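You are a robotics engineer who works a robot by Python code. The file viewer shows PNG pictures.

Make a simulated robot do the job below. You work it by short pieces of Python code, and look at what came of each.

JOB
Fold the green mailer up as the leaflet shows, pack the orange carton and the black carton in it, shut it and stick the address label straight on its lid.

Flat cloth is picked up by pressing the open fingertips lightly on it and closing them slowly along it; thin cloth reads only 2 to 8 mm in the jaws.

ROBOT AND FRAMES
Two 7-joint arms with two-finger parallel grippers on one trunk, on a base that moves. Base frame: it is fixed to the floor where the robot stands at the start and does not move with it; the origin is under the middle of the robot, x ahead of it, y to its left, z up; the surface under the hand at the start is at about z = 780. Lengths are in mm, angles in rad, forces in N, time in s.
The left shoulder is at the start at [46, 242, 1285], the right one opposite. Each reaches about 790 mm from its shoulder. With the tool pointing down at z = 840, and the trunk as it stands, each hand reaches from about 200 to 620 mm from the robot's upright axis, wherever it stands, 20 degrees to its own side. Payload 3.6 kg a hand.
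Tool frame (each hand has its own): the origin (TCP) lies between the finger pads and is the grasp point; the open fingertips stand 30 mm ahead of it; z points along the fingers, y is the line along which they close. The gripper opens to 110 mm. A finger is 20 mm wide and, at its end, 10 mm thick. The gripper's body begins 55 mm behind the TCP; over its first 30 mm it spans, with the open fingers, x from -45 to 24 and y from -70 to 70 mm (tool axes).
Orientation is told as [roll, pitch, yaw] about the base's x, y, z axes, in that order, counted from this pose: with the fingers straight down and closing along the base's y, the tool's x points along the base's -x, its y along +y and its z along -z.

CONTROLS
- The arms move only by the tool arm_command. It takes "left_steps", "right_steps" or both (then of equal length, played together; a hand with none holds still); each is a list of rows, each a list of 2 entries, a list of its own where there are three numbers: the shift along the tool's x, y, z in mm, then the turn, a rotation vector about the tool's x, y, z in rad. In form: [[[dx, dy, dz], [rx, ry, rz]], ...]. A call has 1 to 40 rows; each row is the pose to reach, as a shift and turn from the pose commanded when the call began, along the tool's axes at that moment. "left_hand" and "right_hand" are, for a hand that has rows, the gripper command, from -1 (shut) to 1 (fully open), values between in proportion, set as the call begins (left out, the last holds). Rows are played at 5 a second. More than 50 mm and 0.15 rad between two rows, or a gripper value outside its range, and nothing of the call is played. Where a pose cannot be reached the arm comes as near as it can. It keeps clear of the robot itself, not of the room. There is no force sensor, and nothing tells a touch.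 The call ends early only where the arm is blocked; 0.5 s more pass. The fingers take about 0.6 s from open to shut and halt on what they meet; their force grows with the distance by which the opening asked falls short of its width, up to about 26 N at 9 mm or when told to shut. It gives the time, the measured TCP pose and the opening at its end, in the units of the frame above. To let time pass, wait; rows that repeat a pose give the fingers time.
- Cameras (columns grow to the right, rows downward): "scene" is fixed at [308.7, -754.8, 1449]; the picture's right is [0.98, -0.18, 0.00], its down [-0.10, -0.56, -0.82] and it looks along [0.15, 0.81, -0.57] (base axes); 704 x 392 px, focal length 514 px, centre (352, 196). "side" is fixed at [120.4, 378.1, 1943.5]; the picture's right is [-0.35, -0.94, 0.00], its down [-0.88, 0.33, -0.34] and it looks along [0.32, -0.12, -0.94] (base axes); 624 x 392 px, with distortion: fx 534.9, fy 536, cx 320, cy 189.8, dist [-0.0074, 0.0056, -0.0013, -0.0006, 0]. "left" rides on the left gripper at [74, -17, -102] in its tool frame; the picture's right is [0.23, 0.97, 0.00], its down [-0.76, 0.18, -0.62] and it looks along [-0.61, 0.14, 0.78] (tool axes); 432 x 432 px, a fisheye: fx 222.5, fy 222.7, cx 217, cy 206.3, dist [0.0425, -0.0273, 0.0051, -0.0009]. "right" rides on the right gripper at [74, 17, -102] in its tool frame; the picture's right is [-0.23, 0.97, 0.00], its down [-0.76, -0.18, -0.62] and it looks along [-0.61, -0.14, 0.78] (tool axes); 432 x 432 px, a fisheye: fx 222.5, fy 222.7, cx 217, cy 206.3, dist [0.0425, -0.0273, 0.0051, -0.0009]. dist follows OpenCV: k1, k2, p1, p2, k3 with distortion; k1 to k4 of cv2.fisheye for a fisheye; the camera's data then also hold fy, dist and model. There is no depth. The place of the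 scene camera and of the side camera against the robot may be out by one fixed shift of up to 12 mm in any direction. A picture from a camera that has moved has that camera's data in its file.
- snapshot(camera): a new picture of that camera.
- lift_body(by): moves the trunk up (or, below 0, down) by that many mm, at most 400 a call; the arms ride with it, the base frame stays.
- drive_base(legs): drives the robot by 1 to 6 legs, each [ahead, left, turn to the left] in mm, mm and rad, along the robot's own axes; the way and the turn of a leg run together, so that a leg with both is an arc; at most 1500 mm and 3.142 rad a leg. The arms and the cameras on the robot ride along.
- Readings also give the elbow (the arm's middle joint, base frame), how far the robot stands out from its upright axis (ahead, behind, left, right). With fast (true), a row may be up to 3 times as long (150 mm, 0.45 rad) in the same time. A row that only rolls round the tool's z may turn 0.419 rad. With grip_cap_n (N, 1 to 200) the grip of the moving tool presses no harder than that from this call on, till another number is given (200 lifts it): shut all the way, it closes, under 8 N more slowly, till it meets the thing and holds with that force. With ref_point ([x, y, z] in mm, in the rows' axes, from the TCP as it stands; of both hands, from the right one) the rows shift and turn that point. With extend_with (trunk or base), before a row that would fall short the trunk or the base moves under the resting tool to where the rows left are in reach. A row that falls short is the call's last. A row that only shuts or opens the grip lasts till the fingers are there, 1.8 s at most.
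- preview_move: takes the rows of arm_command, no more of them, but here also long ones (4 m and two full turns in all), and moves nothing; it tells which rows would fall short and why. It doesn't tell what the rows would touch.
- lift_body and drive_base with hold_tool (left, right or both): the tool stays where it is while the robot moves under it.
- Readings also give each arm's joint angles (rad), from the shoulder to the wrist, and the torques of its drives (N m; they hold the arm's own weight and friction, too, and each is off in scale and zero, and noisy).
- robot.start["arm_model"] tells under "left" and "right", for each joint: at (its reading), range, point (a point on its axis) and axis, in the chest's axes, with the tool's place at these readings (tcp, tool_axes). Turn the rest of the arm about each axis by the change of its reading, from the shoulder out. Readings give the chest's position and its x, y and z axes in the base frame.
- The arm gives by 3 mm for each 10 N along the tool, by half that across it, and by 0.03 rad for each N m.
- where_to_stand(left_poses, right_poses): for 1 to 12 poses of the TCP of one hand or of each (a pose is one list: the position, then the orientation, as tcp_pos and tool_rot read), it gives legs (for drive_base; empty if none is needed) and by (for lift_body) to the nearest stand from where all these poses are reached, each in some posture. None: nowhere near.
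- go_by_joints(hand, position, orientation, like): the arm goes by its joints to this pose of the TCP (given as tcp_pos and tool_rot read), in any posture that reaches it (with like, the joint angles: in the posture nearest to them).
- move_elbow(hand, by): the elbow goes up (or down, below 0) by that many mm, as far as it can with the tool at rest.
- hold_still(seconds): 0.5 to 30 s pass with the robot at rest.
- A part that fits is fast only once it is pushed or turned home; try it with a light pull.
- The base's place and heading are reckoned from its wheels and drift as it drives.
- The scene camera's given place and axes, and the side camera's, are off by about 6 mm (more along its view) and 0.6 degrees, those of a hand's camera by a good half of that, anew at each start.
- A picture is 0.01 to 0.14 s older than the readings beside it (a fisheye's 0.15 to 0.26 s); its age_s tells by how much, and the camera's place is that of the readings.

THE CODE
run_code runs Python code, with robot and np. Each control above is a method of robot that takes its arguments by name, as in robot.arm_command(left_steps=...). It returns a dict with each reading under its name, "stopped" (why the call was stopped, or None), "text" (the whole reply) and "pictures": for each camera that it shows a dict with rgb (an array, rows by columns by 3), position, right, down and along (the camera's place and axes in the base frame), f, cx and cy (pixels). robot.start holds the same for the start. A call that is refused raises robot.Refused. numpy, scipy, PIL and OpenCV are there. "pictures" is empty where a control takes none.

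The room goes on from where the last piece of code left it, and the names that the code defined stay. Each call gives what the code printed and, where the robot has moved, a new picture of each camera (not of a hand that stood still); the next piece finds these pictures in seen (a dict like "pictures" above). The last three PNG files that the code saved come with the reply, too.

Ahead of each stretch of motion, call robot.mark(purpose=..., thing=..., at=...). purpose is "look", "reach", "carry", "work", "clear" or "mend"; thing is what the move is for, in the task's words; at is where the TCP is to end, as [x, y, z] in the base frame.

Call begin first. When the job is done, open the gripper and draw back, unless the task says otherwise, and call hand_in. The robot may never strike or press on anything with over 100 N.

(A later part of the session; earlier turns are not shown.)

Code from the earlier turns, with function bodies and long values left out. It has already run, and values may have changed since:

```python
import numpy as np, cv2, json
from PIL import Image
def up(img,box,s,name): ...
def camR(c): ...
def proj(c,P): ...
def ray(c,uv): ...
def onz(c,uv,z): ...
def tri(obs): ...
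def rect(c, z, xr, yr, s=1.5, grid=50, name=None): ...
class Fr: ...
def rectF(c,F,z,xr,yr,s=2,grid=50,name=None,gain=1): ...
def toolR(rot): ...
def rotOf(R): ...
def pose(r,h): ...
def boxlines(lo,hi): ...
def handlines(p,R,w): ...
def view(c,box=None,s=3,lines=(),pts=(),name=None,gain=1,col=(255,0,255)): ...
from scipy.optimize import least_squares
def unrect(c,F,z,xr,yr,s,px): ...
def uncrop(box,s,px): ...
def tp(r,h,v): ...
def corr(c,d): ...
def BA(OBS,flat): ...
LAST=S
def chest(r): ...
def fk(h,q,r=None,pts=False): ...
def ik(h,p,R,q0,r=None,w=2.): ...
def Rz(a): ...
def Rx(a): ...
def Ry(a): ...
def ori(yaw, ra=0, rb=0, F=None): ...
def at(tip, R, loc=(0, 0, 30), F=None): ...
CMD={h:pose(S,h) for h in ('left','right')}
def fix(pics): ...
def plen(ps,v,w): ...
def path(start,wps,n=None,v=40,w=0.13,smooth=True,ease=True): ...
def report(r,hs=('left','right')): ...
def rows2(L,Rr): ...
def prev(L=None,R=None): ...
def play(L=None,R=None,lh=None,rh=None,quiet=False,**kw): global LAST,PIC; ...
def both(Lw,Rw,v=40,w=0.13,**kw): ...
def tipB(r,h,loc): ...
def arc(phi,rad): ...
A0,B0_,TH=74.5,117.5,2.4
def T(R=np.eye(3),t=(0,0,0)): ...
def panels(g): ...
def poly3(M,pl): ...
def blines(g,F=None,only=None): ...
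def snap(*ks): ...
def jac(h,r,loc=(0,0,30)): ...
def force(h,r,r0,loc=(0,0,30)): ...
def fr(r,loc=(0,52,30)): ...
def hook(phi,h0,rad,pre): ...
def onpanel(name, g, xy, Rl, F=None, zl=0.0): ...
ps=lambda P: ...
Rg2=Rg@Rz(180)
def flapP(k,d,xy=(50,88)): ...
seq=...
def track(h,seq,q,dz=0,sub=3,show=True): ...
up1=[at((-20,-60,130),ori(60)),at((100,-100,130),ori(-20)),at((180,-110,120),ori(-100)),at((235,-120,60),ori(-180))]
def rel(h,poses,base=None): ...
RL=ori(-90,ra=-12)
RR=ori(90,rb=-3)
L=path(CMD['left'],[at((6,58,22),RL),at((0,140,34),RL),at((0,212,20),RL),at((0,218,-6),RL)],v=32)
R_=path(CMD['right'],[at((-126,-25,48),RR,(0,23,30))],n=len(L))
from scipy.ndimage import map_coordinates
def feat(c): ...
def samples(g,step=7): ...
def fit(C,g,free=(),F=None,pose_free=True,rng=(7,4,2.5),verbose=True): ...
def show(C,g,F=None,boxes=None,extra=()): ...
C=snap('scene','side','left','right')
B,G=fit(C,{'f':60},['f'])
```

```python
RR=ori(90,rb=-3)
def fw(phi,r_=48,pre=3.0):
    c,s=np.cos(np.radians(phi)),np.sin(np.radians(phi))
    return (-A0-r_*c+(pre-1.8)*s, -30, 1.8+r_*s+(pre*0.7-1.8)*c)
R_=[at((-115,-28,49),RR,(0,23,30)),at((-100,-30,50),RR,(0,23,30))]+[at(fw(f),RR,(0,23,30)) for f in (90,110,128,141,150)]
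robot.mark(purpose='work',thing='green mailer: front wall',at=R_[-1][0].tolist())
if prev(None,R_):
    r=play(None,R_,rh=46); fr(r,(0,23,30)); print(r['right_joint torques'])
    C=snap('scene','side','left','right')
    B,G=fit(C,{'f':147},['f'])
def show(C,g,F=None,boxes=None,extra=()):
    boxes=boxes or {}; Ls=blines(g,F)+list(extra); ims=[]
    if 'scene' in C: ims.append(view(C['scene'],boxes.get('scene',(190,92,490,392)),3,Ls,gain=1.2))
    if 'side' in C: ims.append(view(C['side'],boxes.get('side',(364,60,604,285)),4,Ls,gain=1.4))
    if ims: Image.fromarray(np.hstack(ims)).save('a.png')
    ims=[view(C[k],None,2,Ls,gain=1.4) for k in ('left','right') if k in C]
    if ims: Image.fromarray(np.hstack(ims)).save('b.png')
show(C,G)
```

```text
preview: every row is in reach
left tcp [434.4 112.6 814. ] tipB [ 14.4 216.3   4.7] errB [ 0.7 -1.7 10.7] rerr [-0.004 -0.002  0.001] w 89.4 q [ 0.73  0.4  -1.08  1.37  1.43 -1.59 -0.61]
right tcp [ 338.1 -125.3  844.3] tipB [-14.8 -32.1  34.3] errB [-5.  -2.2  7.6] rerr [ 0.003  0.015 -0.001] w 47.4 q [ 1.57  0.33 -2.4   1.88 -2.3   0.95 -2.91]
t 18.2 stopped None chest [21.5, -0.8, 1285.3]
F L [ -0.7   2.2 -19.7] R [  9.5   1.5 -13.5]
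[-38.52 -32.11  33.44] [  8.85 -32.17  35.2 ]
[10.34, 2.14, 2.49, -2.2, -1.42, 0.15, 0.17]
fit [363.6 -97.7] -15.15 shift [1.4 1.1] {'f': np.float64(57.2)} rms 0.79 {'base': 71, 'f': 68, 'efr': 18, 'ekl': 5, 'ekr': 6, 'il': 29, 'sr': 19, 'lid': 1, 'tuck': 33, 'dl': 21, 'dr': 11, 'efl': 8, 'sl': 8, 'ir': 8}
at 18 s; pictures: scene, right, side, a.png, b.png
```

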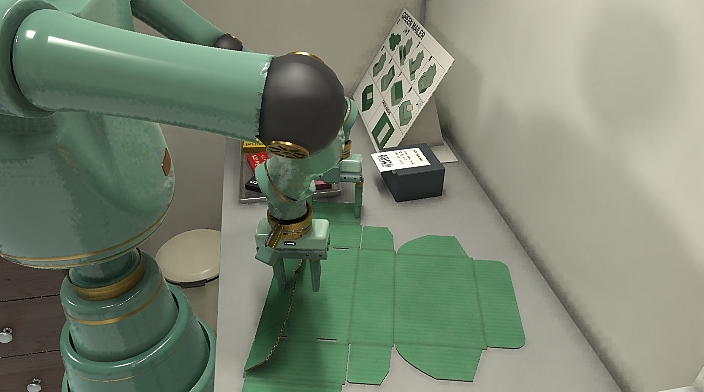

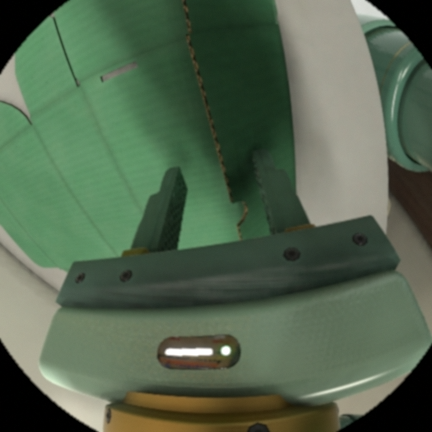

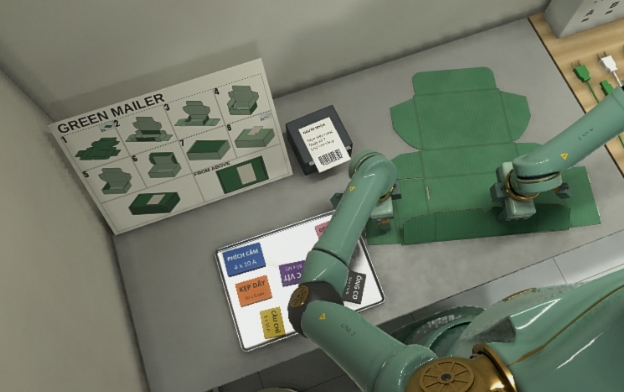

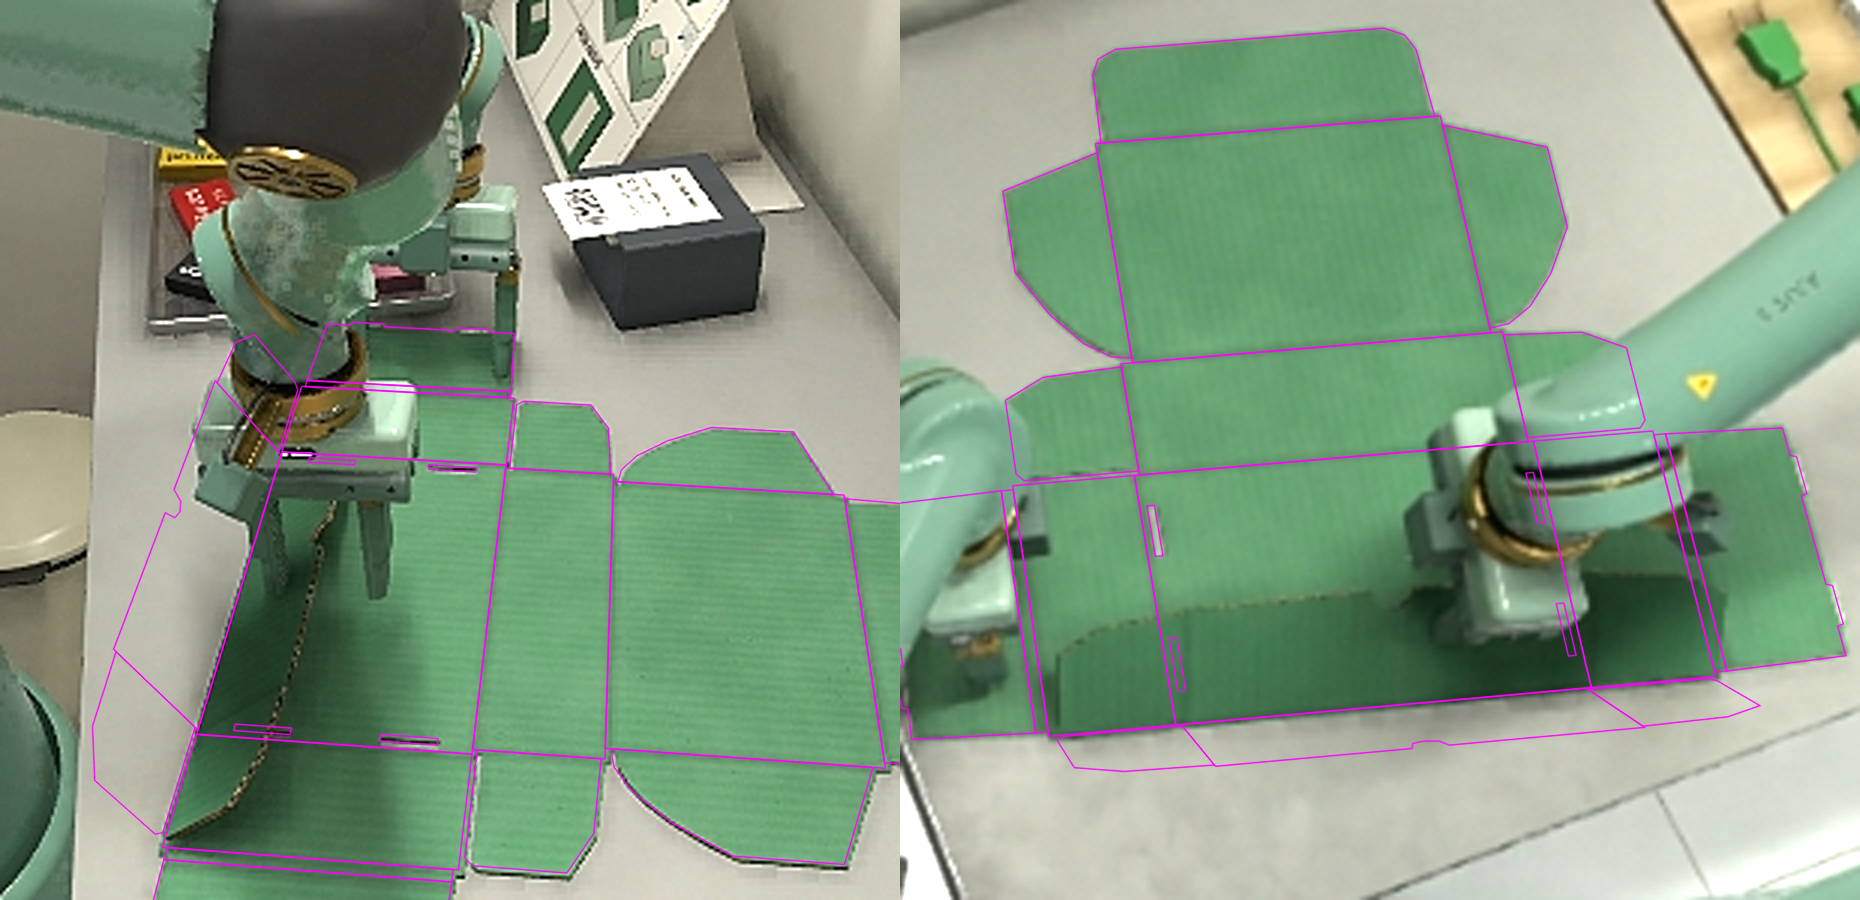

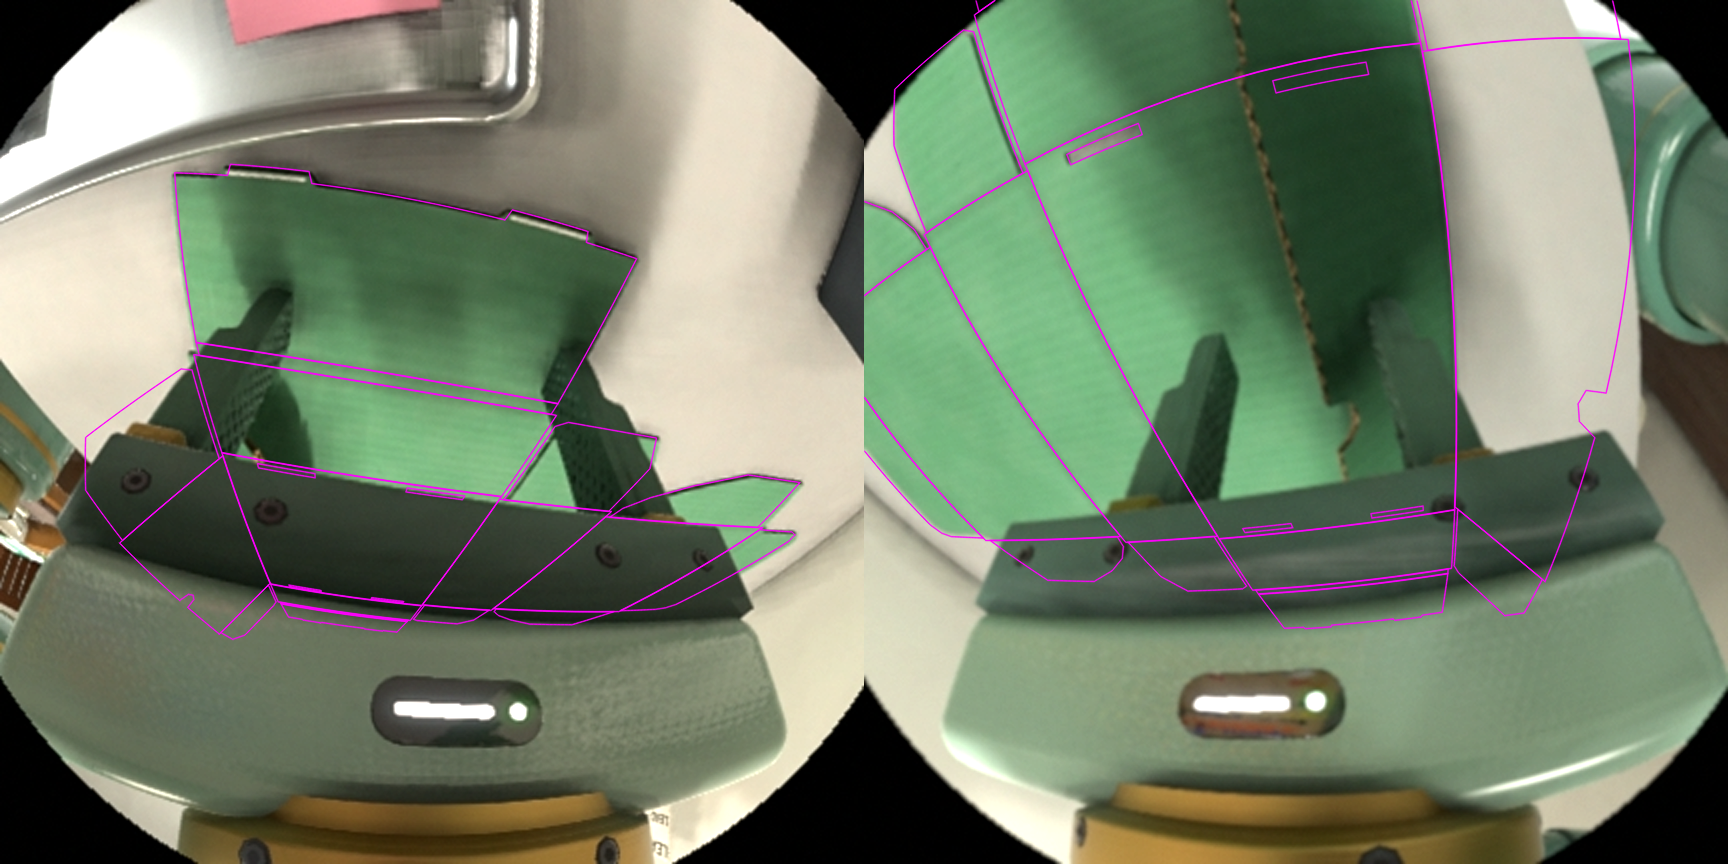

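```python
r=robot.hold_still(seconds=2.5); LAST=r; report(r); fr(r,(0,23,30))
C=snap('scene','side','right')
Ls=blines({'f':135},only=['f','efr'])+blines({'f':140},only=['f','efr'])
a=view(C['scene'],(230,240,350,392),6,Ls,gain=1.3); b=view(C['right'],(130,0,330,228),4,Ls,gain=1.5)
Image.fromarray(np.hstack([a,b])).save('a.png')
```

```text
left tcp [434.4 112.6 814. ] tipB [ 13.3 215.1   4.7] errB [ 0.7 -1.7 10.7] rerr [-0.004  0.     0.001] w 89.4 q [ 0.73  0.41 -1.08  1.37  1.43 -1.59 -0.61]
right tcp [ 340.6 -124.8  840.9] tipB [-13.8 -32.1  30.9] errB [-2.7 -1.1  4.2] rerr [0.003 0.009 0.   ] w 46.9 q [ 1.56  0.33 -2.4   1.87 -2.31  0.95 -2.9 ]
t 22.8 stopped None chest [22.8, 0.7, 1286.9]
F L [  1.8   2.5 -20.8] R [ 5.7  0.2 -6.1]
[-37.22 -32.06  29.92] [  9.63 -32.13  31.94]
at 23 s; pictures: scene, side, a.png
```

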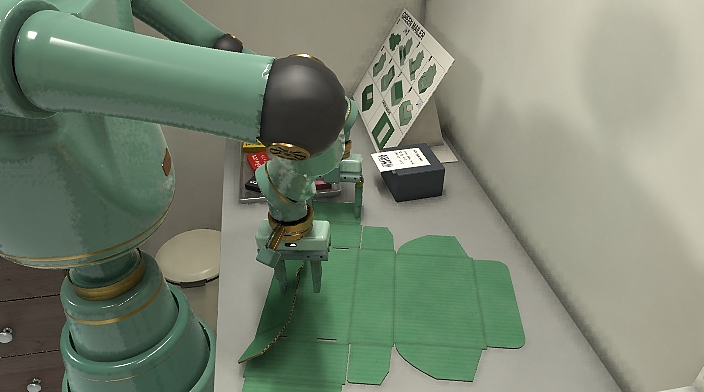

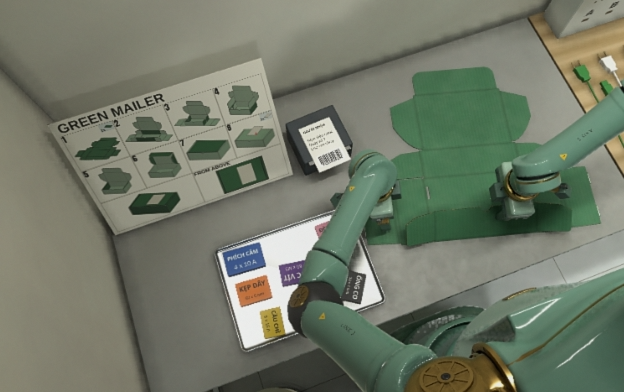

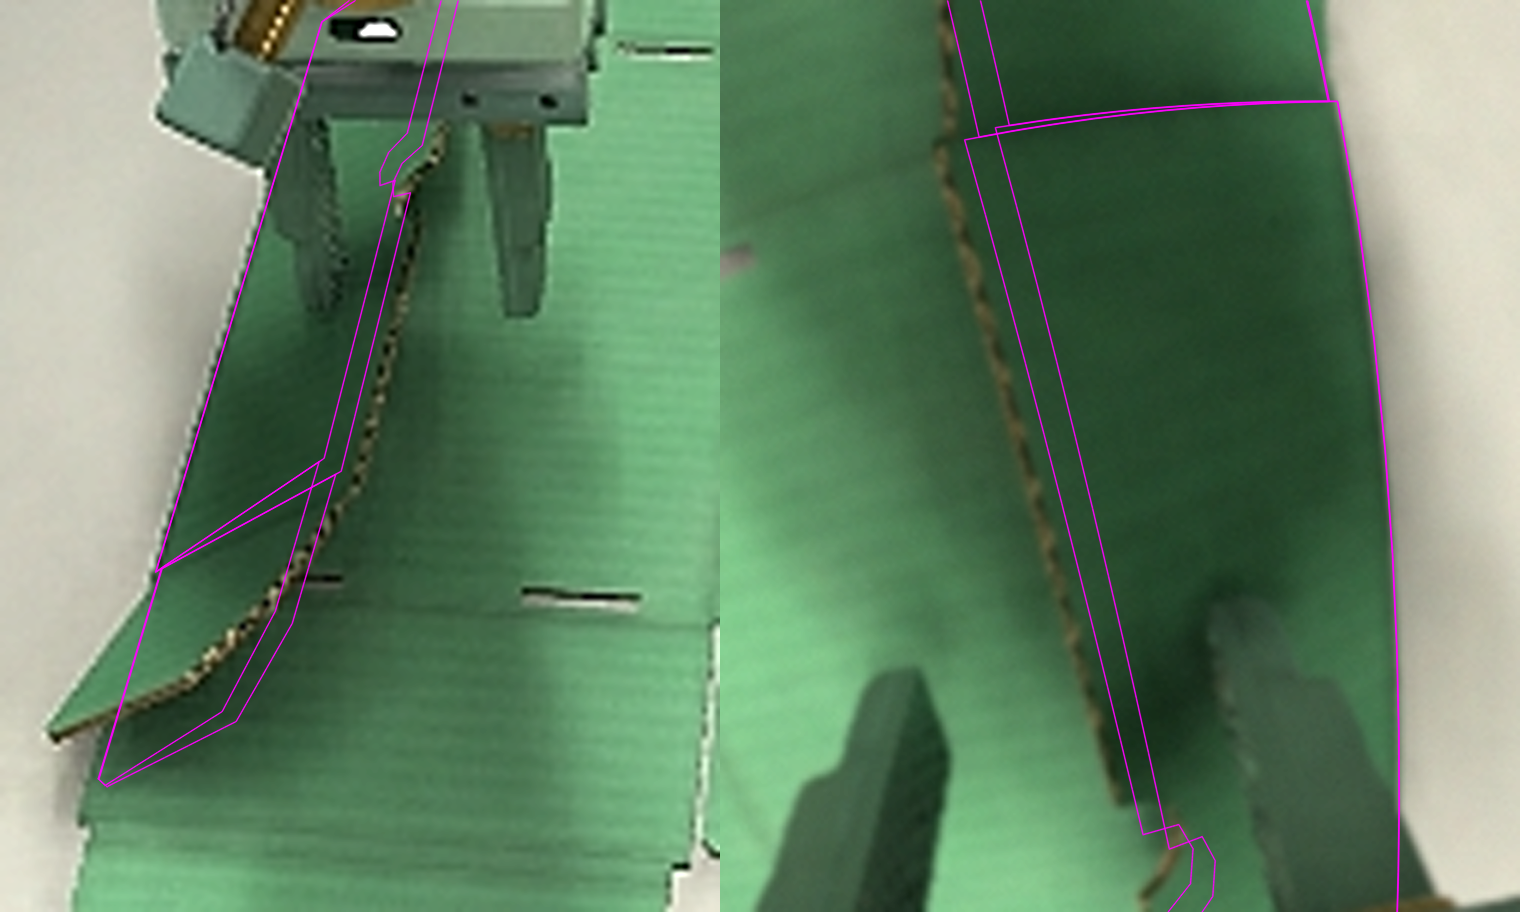

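```python
R_=[at(fw(135,50,0),RR,(0,23,30)),at(fw(112,54,0),RR,(0,23,30)),at((-80,-30,60),RR,(0,23,30)),at((-96,-30,64),RR,(0,23,30))]
robot.mark(purpose='clear',thing='green mailer: front wall',at=R_[-1][0].tolist())
r=play(None,R_); fr(r,(0,23,30))
C=snap('scene','side','right')
B,G=fit(C,{'f':84},['f','efr','efl']); show(C,G)
```

```text
left tcp [434.6 112.6 814. ] tipB [ 13.5 215.2   4.7] errB [ 0.9 -1.7 10.7] rerr [-0.004  0.     0.003] w 89.4 q [ 0.73  0.41 -1.08  1.38  1.43 -1.59 -0.61]
right tcp [ 283.  -108.3  875.4] tipB [-73.2 -31.2  65.5] errB [-0.4 -1.3  0.2] rerr [ 0.005 -0.009 -0.003] w 45.8 q [ 1.61  0.29 -2.39  2.12 -2.48  1.11 -2.67]
t 24.1 stopped None chest [24.2, -0.4, 1284.9]
F L [  3.2   2.6 -21.6] R [ 0.1  0.5 -0.3]
[-96.02 -31.06  64.06] [-50.31 -31.28  66.85]
fit [363.1 -99.5] -15.12 shift [ 0.  -1.9] {'f': np.float64(82.6), 'efr': np.float64(-3.7), 'efl': np.float64(-7.4)} rms 0.78 {'f': 14, 'efr': 10, 'ekl': 8, 'ekr': 7, 'il': 9, 'tuck': 18, 'dl': 9, 'dr': 14, 'efl': 1, 'sr': 2, 'ir': 6, 'base': 1}
at 24 s; pictures: scene, right, side, a.png, b.png
```

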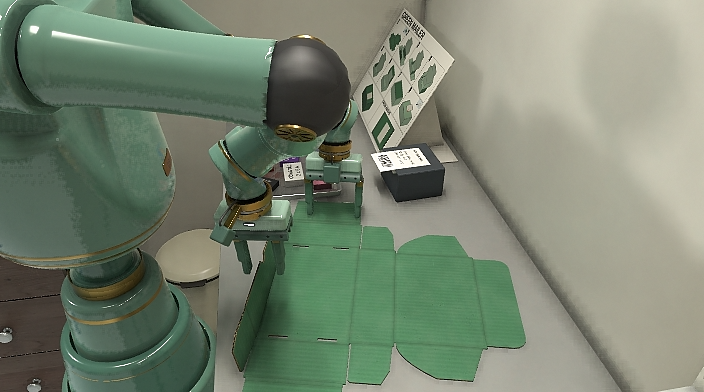

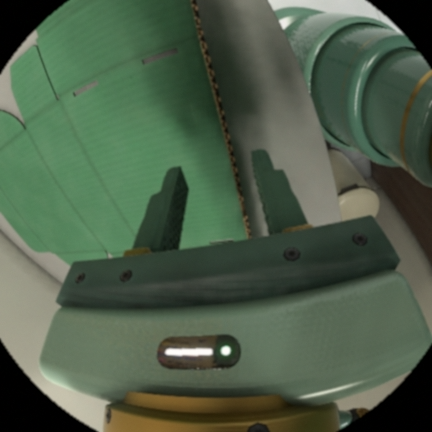

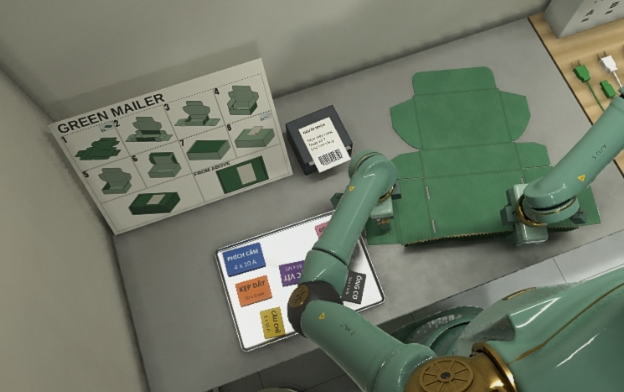

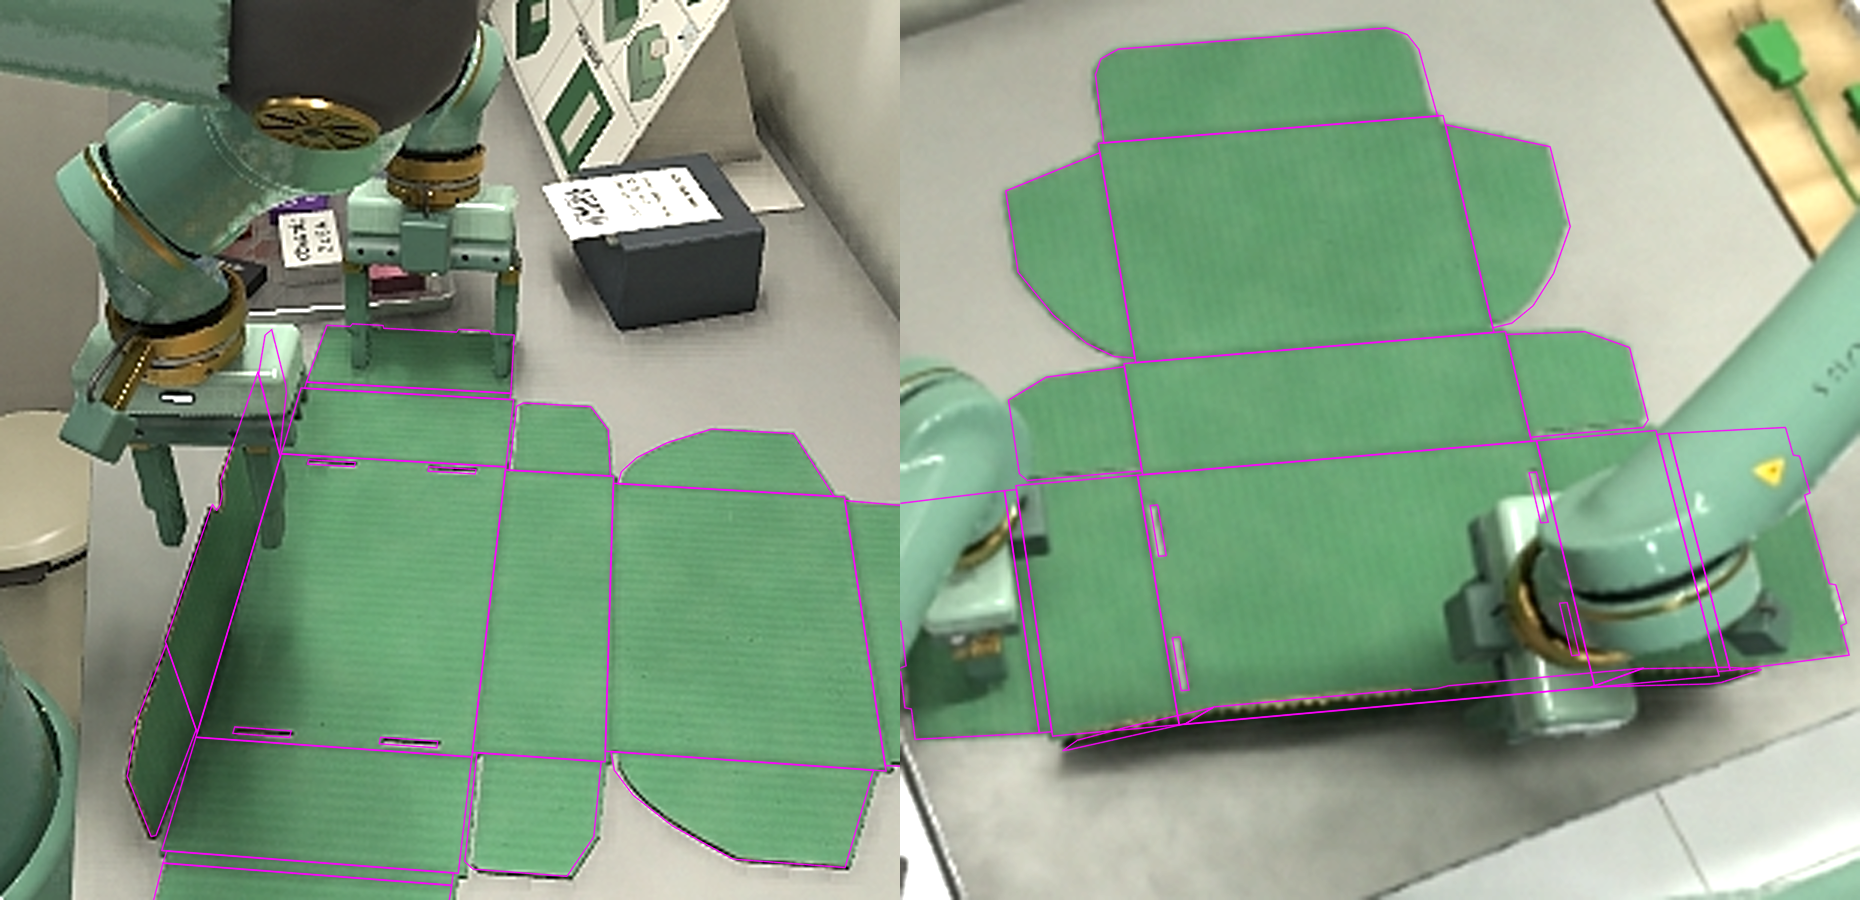

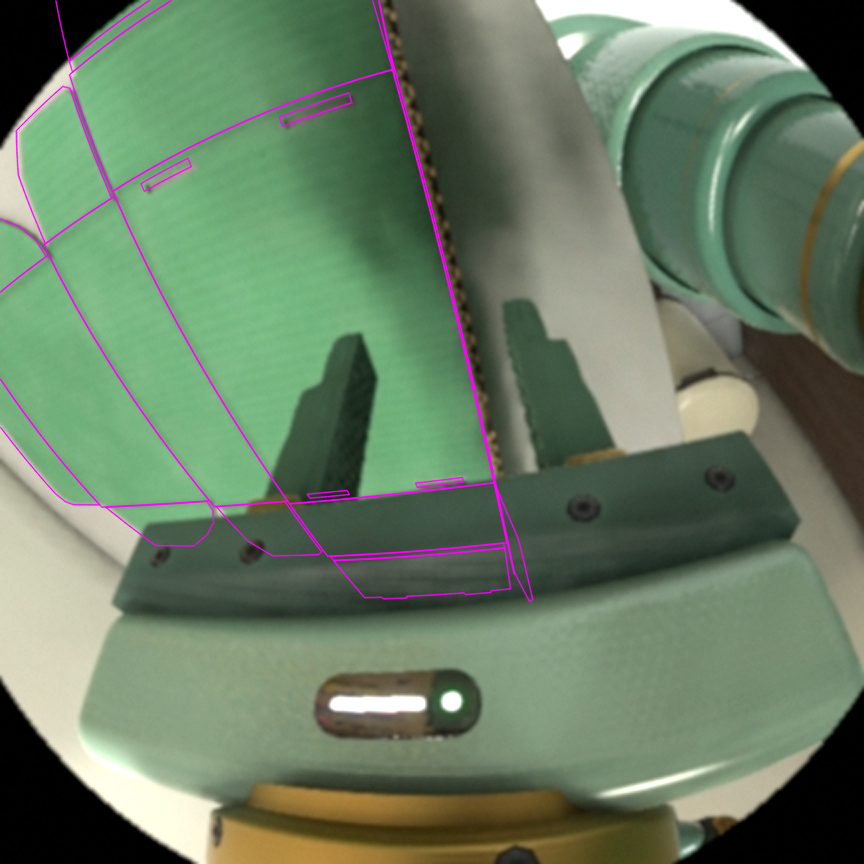

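```python
B=Fr(363.3,-98.6,np.radians(-15.13),780.); G={'f':82}
def earP(k,d,xy=(56,42)): return onpanel('ekr',{'k':k,'ekr':d},xy,Rg2)
def dk(k): return float(np.interp(k,[0,15,35,60,90,120,148],[88,62,38,17,-3,-30,-56]))
kk=(0,4,8,15,20,25,30,35,41,47,54,60,67,75,82,90,97,105,112,120,127,135,142,148)
RE=ori(-180,ra=3)
wp=[at((-60,-42,105),ori(70)),at((-20,-70,112),ori(0)),at((50,-105,100),ori(-80)),at((100,-130,60),ori(-150)),at((116.5,-189,14),RE,(0,52,30))]
ok=prev(None,wp+[earP(k,dk(k)) for k in kk])
for k in (0,35,60,90,120,148):
    p,R=earP(k,dk(k)); print(k,B.l(p).round(0),'cam',B.l(p+R@[74,17,-102]).round(0),'wrist',B.l(p+R@[0,0,-190]).round(0),'bodymin',min(B.l(p+R@[x,y,z])[2] for x,y in ((24,56),(24,-56),(-24,56),(-24,-56),(-45,17),(-45,-17)) for z in (-55,-105)).round(0))
if ok:
    R_=path(CMD['right'],wp,w=0.142); print(len(R_))
    robot.mark(purpose='reach',thing='green mailer: right ear of the back wall',at=R_[-1][0].tolist())
    r=play(None,R_,rh=104)
    C=snap('scene','side','right','left'); B,G=fit(C,G,['f']); show(C,G)
```

```text
preview: right hand would fall short: row 22, 23, 24, 25, 26, 27, 28, 29 (row 22: joint 7 at its end (1 is at the shoulder); short by 2.0 mm and 0.175 rad; another posture of the arm reaches the last pose; with extend_with the robot looks for a place from which the rows are in reach)
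0 [ 116. -116.   58.] cam [ 190. -137.  159.] wrist [ 116. -123.  248.] bodymin 111.0
35 [  89. -159.   54.] cam [ 121. -249.  137.] wrist [  22. -308.  150.] bodymin 32.0
60 [  81. -168.   46.] cam [ 107. -271.  117.] wrist [  33. -350.   74.] bodymin 7.0
90 [  77. -170.   44.] cam [ 100. -271.  118.] wrist [  87. -360.   44.] bodymin -1.0
120 [  78. -163.   52.] cam [  98. -243.  149.] wrist [ 160. -328.  100.] bodymin 20.0
148 [  63. -146.   63.] cam [  51. -189.  182.] wrist [ 147. -252.  197.] bodymin 63.0
at 24 s; pictures: scene, side
```

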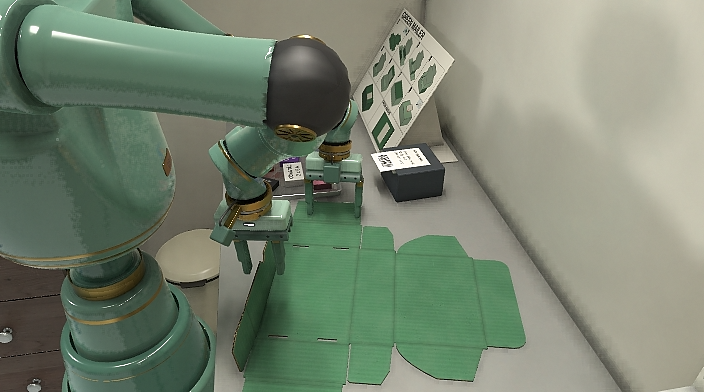

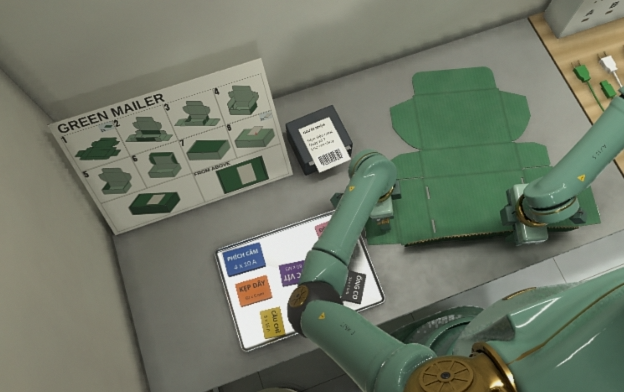

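```python
def earP(k,d,gam=28,xy=(54,44)): return onpanel('ekr',{'k':k,'ekr':d},xy,Rg2@Ry(-gam))
def bodymin(P): p,R=P; return min(B.l(p+R@[x,y,z])[2] for x,y in ((24,56),(24,-56),(-24,56),(-24,-56),(-45,17),(-45,-17)) for z in (-55,-105))
for gam in (20,30,40):
    print('gam',gam)
    prev(None,wp+[earP(k,dk(k),gam) for k in kk])
    for k in (0,35,60,90,120,148):
        p,R=earP(k,dk(k),gam); print('  ',k,B.l(p).round(0),'tip',B.l(p+R@[0,0,30]).round(0),'cam',B.l(p+R@[74,17,-102]).round(0),'wrist',B.l(p+R@[0,0,-190]).round(0),'bodymin',round(bodymin((p,R))))
    q=np.array(LAST['right_joint angles']); q[6]=0.6; o=track('right',[wp[-1]]+[earP(k,dk(k),gam) for k in kk[::4]+(148,)],q,0,sub=1)
```

```text
gam 20
preview: every row is in reach
   0 [ 118. -116.   56.] tip [ 108. -115.   28.] cam [ 223. -136.  126.] wrist [ 183. -123.  234.] bodymin 97
   35 [  91. -157.   54.] tip [  93. -135.   34.] cam [ 160. -223.  139.] wrist [  82. -298.  182.] bodymin 46
   60 [  83. -166.   48.] tip [  85. -139.   35.] cam [ 131. -239.  140.] wrist [  70. -337.  130.] bodymin 27
   90 [  77. -168.   46.] tip [  76. -140.   36.] cam [  98. -238.  150.] wrist [  87. -347.  111.] bodymin 22
   120 [  76. -161.   53.] tip [  69. -137.   37.] cam [  67. -214.  169.] wrist [ 121. -316.  154.] bodymin 41
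   148 [  61. -145.   63.] tip [  57. -129.   38.] cam [   8. -170.  176.] wrist [  84. -245.  223.] bodymin 77
    [ 1.39  0.72 -2.11  1.52 -2.01  0.96  0.93] 0.0 elb [ 286. -429. 1207.] wr [ 437. -272. 1016.]
    [ 1.33  0.55 -1.99  1.15 -1.64  1.34  0.37] 0.1 elb [ 309. -383. 1187.] wr [ 508. -265. 1014.]
    [ 1.08  0.98 -1.73  1.52 -1.44  0.72  0.07] 0.0 elb [ 211. -485. 1176.] wr [ 407. -364. 1000.]
    [ 0.55  1.03 -1.18  1.45 -0.96  0.68 -0.99] 0.1 elb [ 140. -496. 1128.] wr [ 354. -417.  949.]
    [ 0.36  0.91 -0.92  1.21 -0.84  1.05 -1.95] 0.1 elb [ 124. -474. 1089.] wr [ 343. -447.  902.]
    [ 0.46  0.84 -0.95  1.04 -1.    1.35 -2.65] 0.0 elb [ 147. -458. 1081.] wr [ 369. -456.  895.]
    [ 0.59  0.91 -1.06  1.27 -1.33  1.24 -2.86] 0.0 elb [ 162. -474. 1109.] wr [ 400. -421.  952.]
    [ 0.63  1.   -1.13  1.64 -1.82  1.03 -2.56] 0.0 elb [ 157. -490. 1130.] wr [ 381. -357. 1003.]
gam 30
preview: every row is in reach
   0 [ 118. -116.   56.] tip [ 103. -115.   30.] cam [ 234. -135.  106.] wrist [ 213. -122.  220.] bodymin 89
   35 [  91. -157.   54.] tip [  88. -137.   33.] cam [ 175. -208.  135.] wrist [ 111. -287.  192.] bodymin 52
   60 [  83. -166.   48.] tip [  82. -141.   31.] cam [ 141. -220.  147.] wrist [  89. -323.  154.] bodymin 36
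   90 [  77. -168.   46.] tip [  76. -142.   31.] cam [  97. -219.  161.] wrist [  86. -333.  141.] bodymin 34
   120 [  76. -161.   53.] tip [  72. -139.   34.] cam [  53. -197.  173.] wrist [ 100. -304.  177.] bodymin 50
   148 [  61. -145.   63.] tip [  62. -130.   37.] cam [  -9. -159.  168.] wrist [  53. -237.  229.] bodymin 82
    [ 1.39  0.72 -2.11  1.52 -2.01  0.96  0.93] 0.0 elb [ 286. -429. 1207.] wr [ 437. -272. 1016.]
    [ 1.28  0.44 -1.97  0.87 -1.58  1.6   0.09] 0.1 elb [ 316. -352. 1169.] wr [ 537. -272. 1000.]
    [ 1.09  0.9  -1.68  1.37 -1.41  1.01 -0.12] 0.0 elb [ 228. -469. 1168.] wr [ 440. -364. 1000.]
    [ 0.75  1.01 -1.37  1.4  -1.09  0.83 -0.89] 0.1 elb [ 169. -492. 1141.] wr [ 384. -413.  963.]
    [ 0.52  0.97 -1.11  1.29 -0.93  0.95 -1.75] 0.0 elb [ 142. -485. 1112.] wr [ 361. -438.  928.]
    [ 0.49  0.94 -1.05  1.24 -1.01  1.07 -2.42] 0.0 elb [ 143. -479. 1104.] wr [ 367. -441.  924.]
    [ 0.6   1.01 -1.15  1.47 -1.36  0.94 -2.6 ] 0.0 elb [ 152. -492. 1128.] wr [ 379. -403.  971.]
    [ 0.62  1.05 -1.2   1.78 -2.05  0.84 -2.23] 0.1 elb [ 148. -500. 1139.] wr [ 352. -341. 1009.]
gam 40
preview: every row is in reach
   0 [ 118. -116.   56.] tip [  99. -116.   33.] cam [ 241. -134.   86.] wrist [ 241. -121.  201.] bodymin 81
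   35 [  91. -157.   54.] tip [  84. -139.   32.] cam [ 189. -192.  129.] wrist [ 140. -272.  198.] bodymin 57
   60 [  83. -166.   48.] tip [  79. -144.   28.] cam [ 150. -200.  150.] wrist [ 107. -305.  175.] bodymin 44
   90 [  77. -168.   46.] tip [  76. -145.   27.] cam [  96. -198.  168.] wrist [  85. -314.  168.] bodymin 47
   120 [  76. -161.   53.] tip [  76. -141.   31.] cam [  41. -179.  174.] wrist [  78. -287.  196.] bodymin 58
   148 [  61. -145.   63.] tip [  67. -132.   37.] cam [ -24. -148.  157.] wrist [  21. -226.  230.] bodymin 84
    [ 1.39  0.72 -2.11  1.52 -2.01  0.96  0.93] 0.0 elb [ 286. -429. 1207.] wr [ 437. -272. 1016.]
    [ 1.18  0.23 -1.96  0.37 -1.63  1.98 -0.34] 0.6 elb [ 319. -286. 1137.] wr [ 563. -279.  982.]
    [ 1.07  0.8  -1.61  1.19 -1.48  1.32 -0.3 ] 0.1 elb [ 245. -445. 1154.] wr [ 472. -362.  994.]
    [ 0.84  0.95 -1.41  1.33 -1.29  1.05 -0.83] 0.0 elb [ 191. -480. 1141.] wr [ 414. -404.  973.]
    [ 0.63  0.99 -1.22  1.35 -1.14  0.95 -1.51] 0.0 elb [ 158. -488. 1126.] wr [ 379. -423.  951.]
    [ 0.54  1.01 -1.12  1.41 -1.17  0.88 -2.12] 0.0 elb [ 143. -492. 1122.] wr [ 365. -422.  951.]
    [ 0.62  1.07 -1.22  1.63 -1.58  0.72 -2.23] 0.0 elb [ 146. -502. 1142.] wr [ 358. -382.  986.]
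    [ 0.55  1.07 -1.18  1.89 -2.44  0.8  -1.88] 0.1 elb [ 137. -503. 1136.] wr [ 325. -322. 1010.]
at 24 s; pictures: scene, side
```

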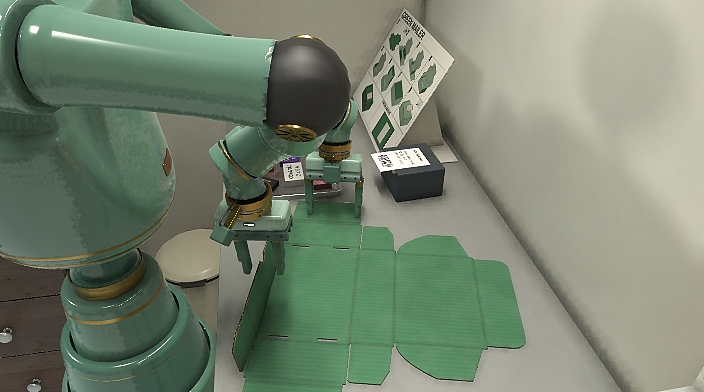

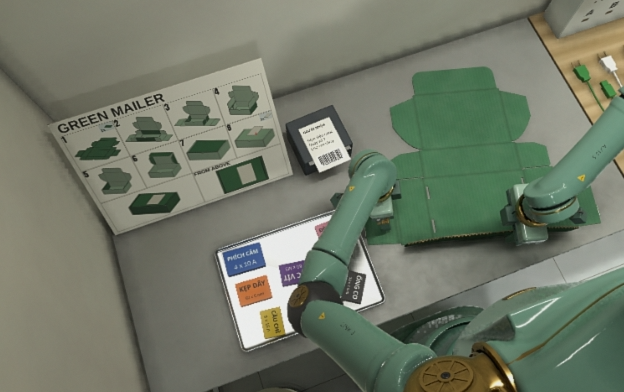

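```python
R_=path(CMD['right'],wp,w=0.142); print(len(R_))
robot.mark(purpose='reach',thing='green mailer: right ear of the back wall',at=R_[-1][0].tolist())
r=play(None,R_,rh=104)
C=snap('scene','side','right','left'); B,G=fit(C,G,['f']); show(C,G)
rectF(C['right'],B,2.5,(60,190),(-230,-70),6,grid=10,gain=1.3,name='c.png'); print(tipB(r,'right',(0,52,30)))
```

```text
38
left tcp [434.6 112.6 814. ] tipB [ 13.6 216.1   4.7] errB [ 0.9 -1.7 10.7] rerr [-0.004  0.     0.003] w 89.4 q [ 0.73  0.41 -1.08  1.37  1.42 -1.59 -0.61]
right tcp [ 439.2 -264.   828.3] tipB [ 116.4 -138.2   18.3] errB [-0.1 -1.2  1.6] rerr [ 0.002 -0.    -0.003] w 104.0 q [ 0.92  0.78 -1.4   1.52 -2.43  1.38  0.64]
t 32.2 stopped None chest [23.4, -0.3, 1286.2]
fit [364.4 -98. ] -15.1 shift [0.9 0.9] {'f': np.float64(81.0)} rms 1.24 {'f': 8, 'efr': 4, 'efl': 12, 'ekr': 5, 'il': 32, 'lid': 1, 'tuck': 22, 'dl': 20, 'dr': 14, 'ekl': 3, 'sl': 1, 'sr': 2, 'ir': 10}
[ 115.26 -191.11   15.54]
at 32 s; pictures: scene, right, side, a.png, b.png, c.png
```

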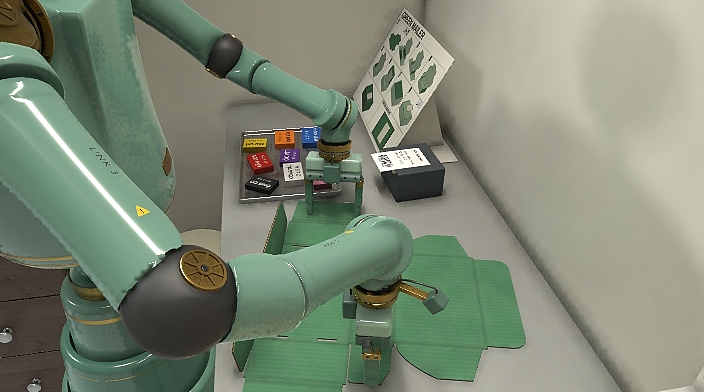

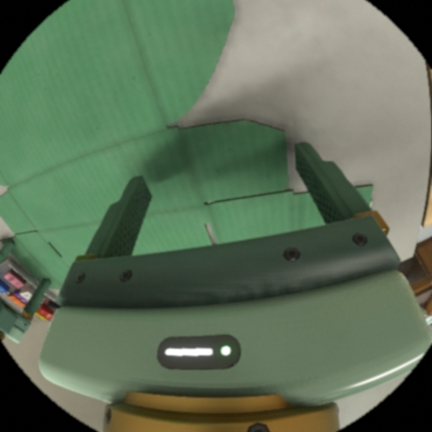

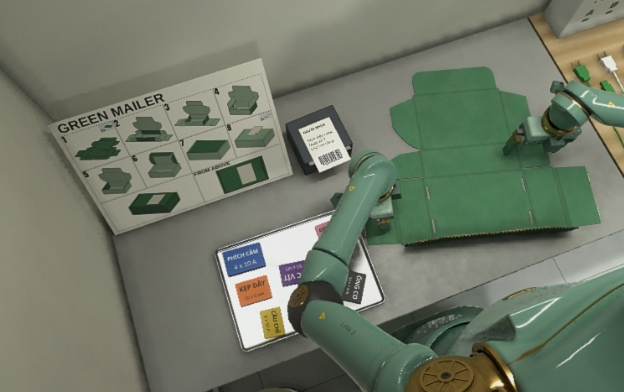

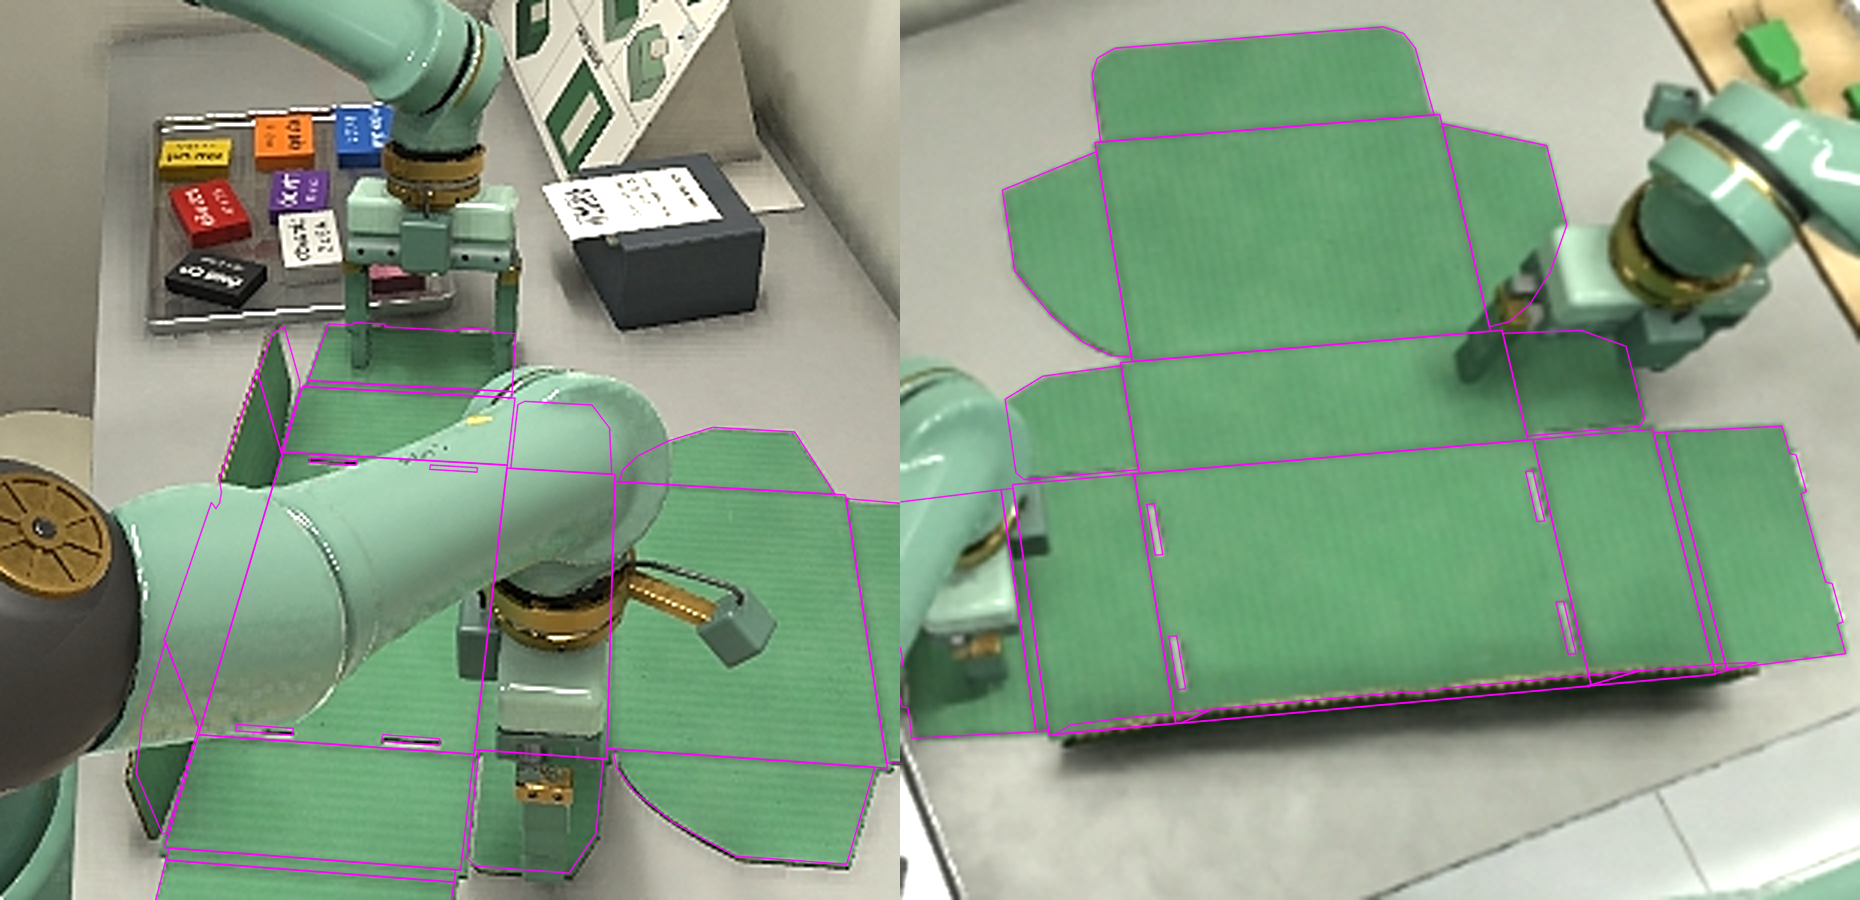

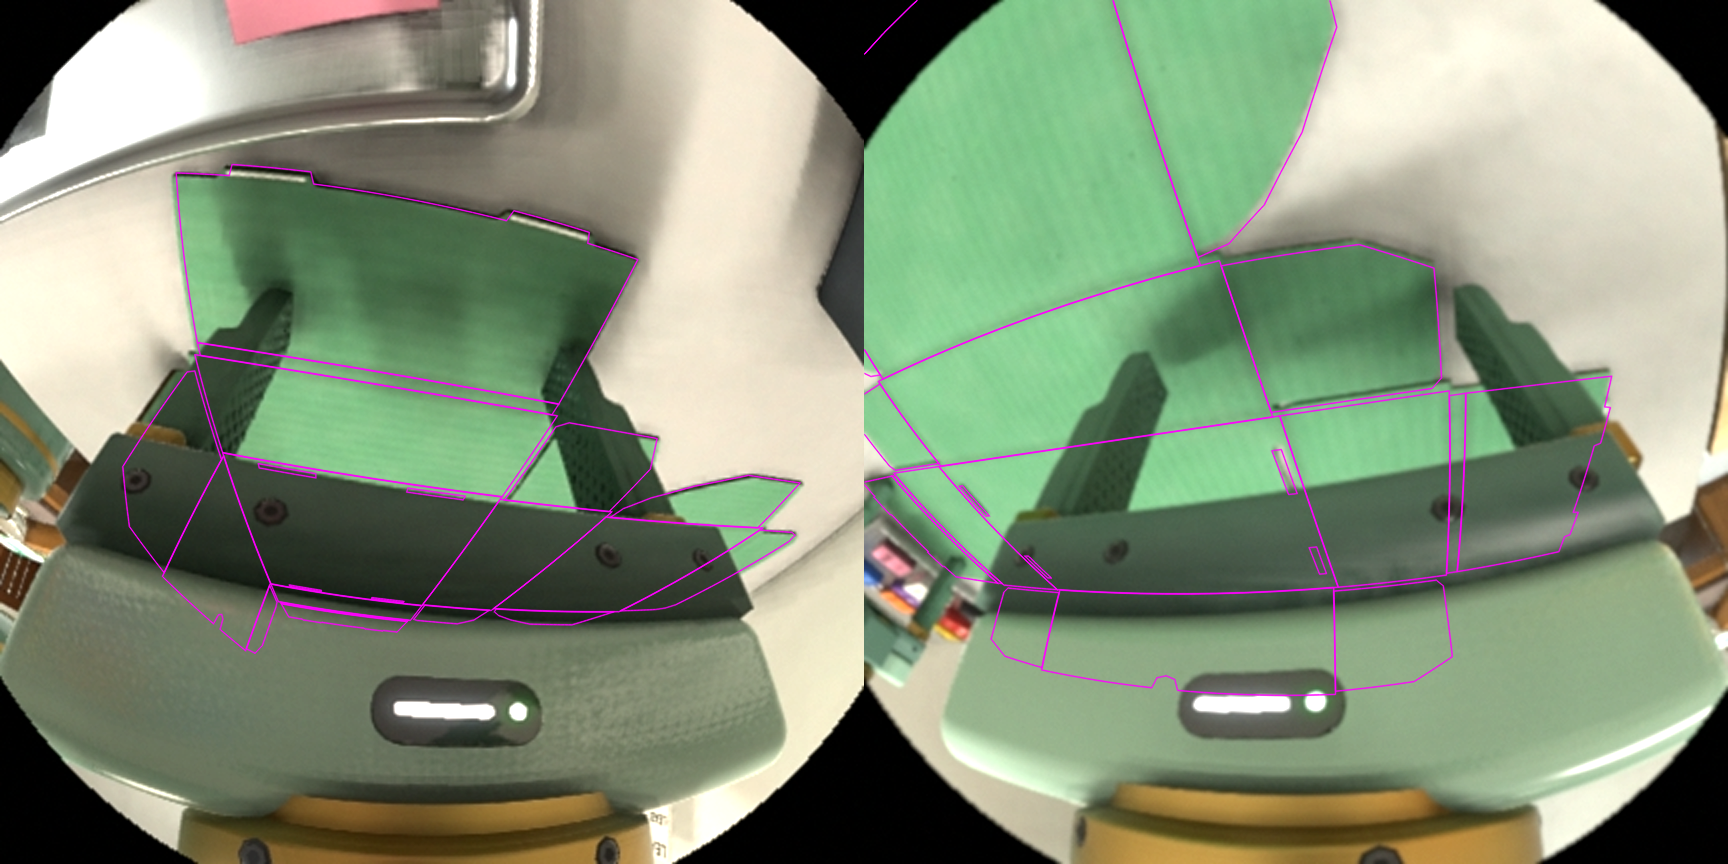

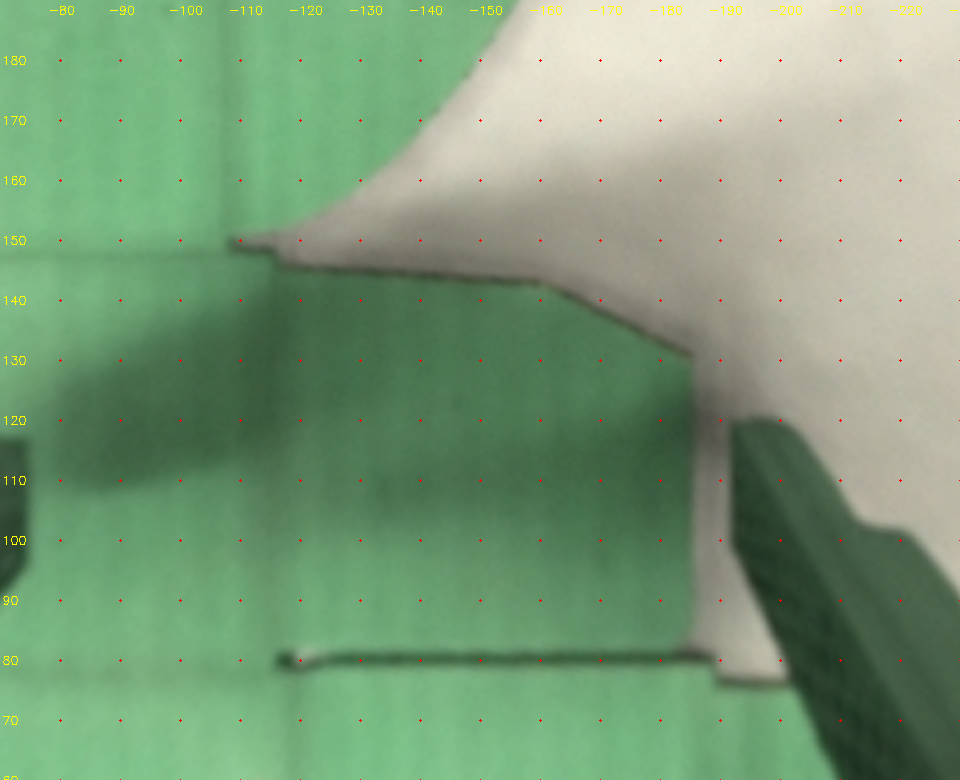

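```python
RE=ori(-180,ra=3); lo=(0,52,30)
R_=[at((116,b,z),RE,lo) for b,z in ((-189.3,4),(-189,-1.5),(-184,-0.8),(-182,0.3),(-181.5,5),(-180,16))]
robot.mark(purpose='work',thing='green mailer: right ear of the back wall',at=R_[-1][0].tolist())
r=play(None,R_); fr(r)
C=snap('right','side'); view(C['right'],(150,80,350,260),5,blines({'f':82,'ekr':13},only=['ekr','k']),name='a.png',gain=1.4)
```

```text
left tcp [434.6 112.6 814. ] tipB [ 12.8 215.4   4.7] errB [ 0.9 -1.7 10.7] rerr [ 0.    -0.     0.002] w 89.4 q [ 0.73  0.41 -1.08  1.37  1.42 -1.59 -0.61]
right tcp [ 440.7 -258.1  828.2] tipB [ 115.4 -133.5   18.2] errB [-0.7 -5.1 -0.5] rerr [-0.01  -0.002 -0.002] w 105.7 q [ 0.94  0.76 -1.4   1.51 -2.45  1.4   0.65]
t 33.9 stopped None chest [24.7, -0.4, 1287.3]
F L [  3.    1.3 -21.4] R [0.1 6.4 2.6]
[ 115.28 -186.26   16.01] [115.49 -80.66  20.45]
at 34 s; pictures: scene, right, side, a.png
```

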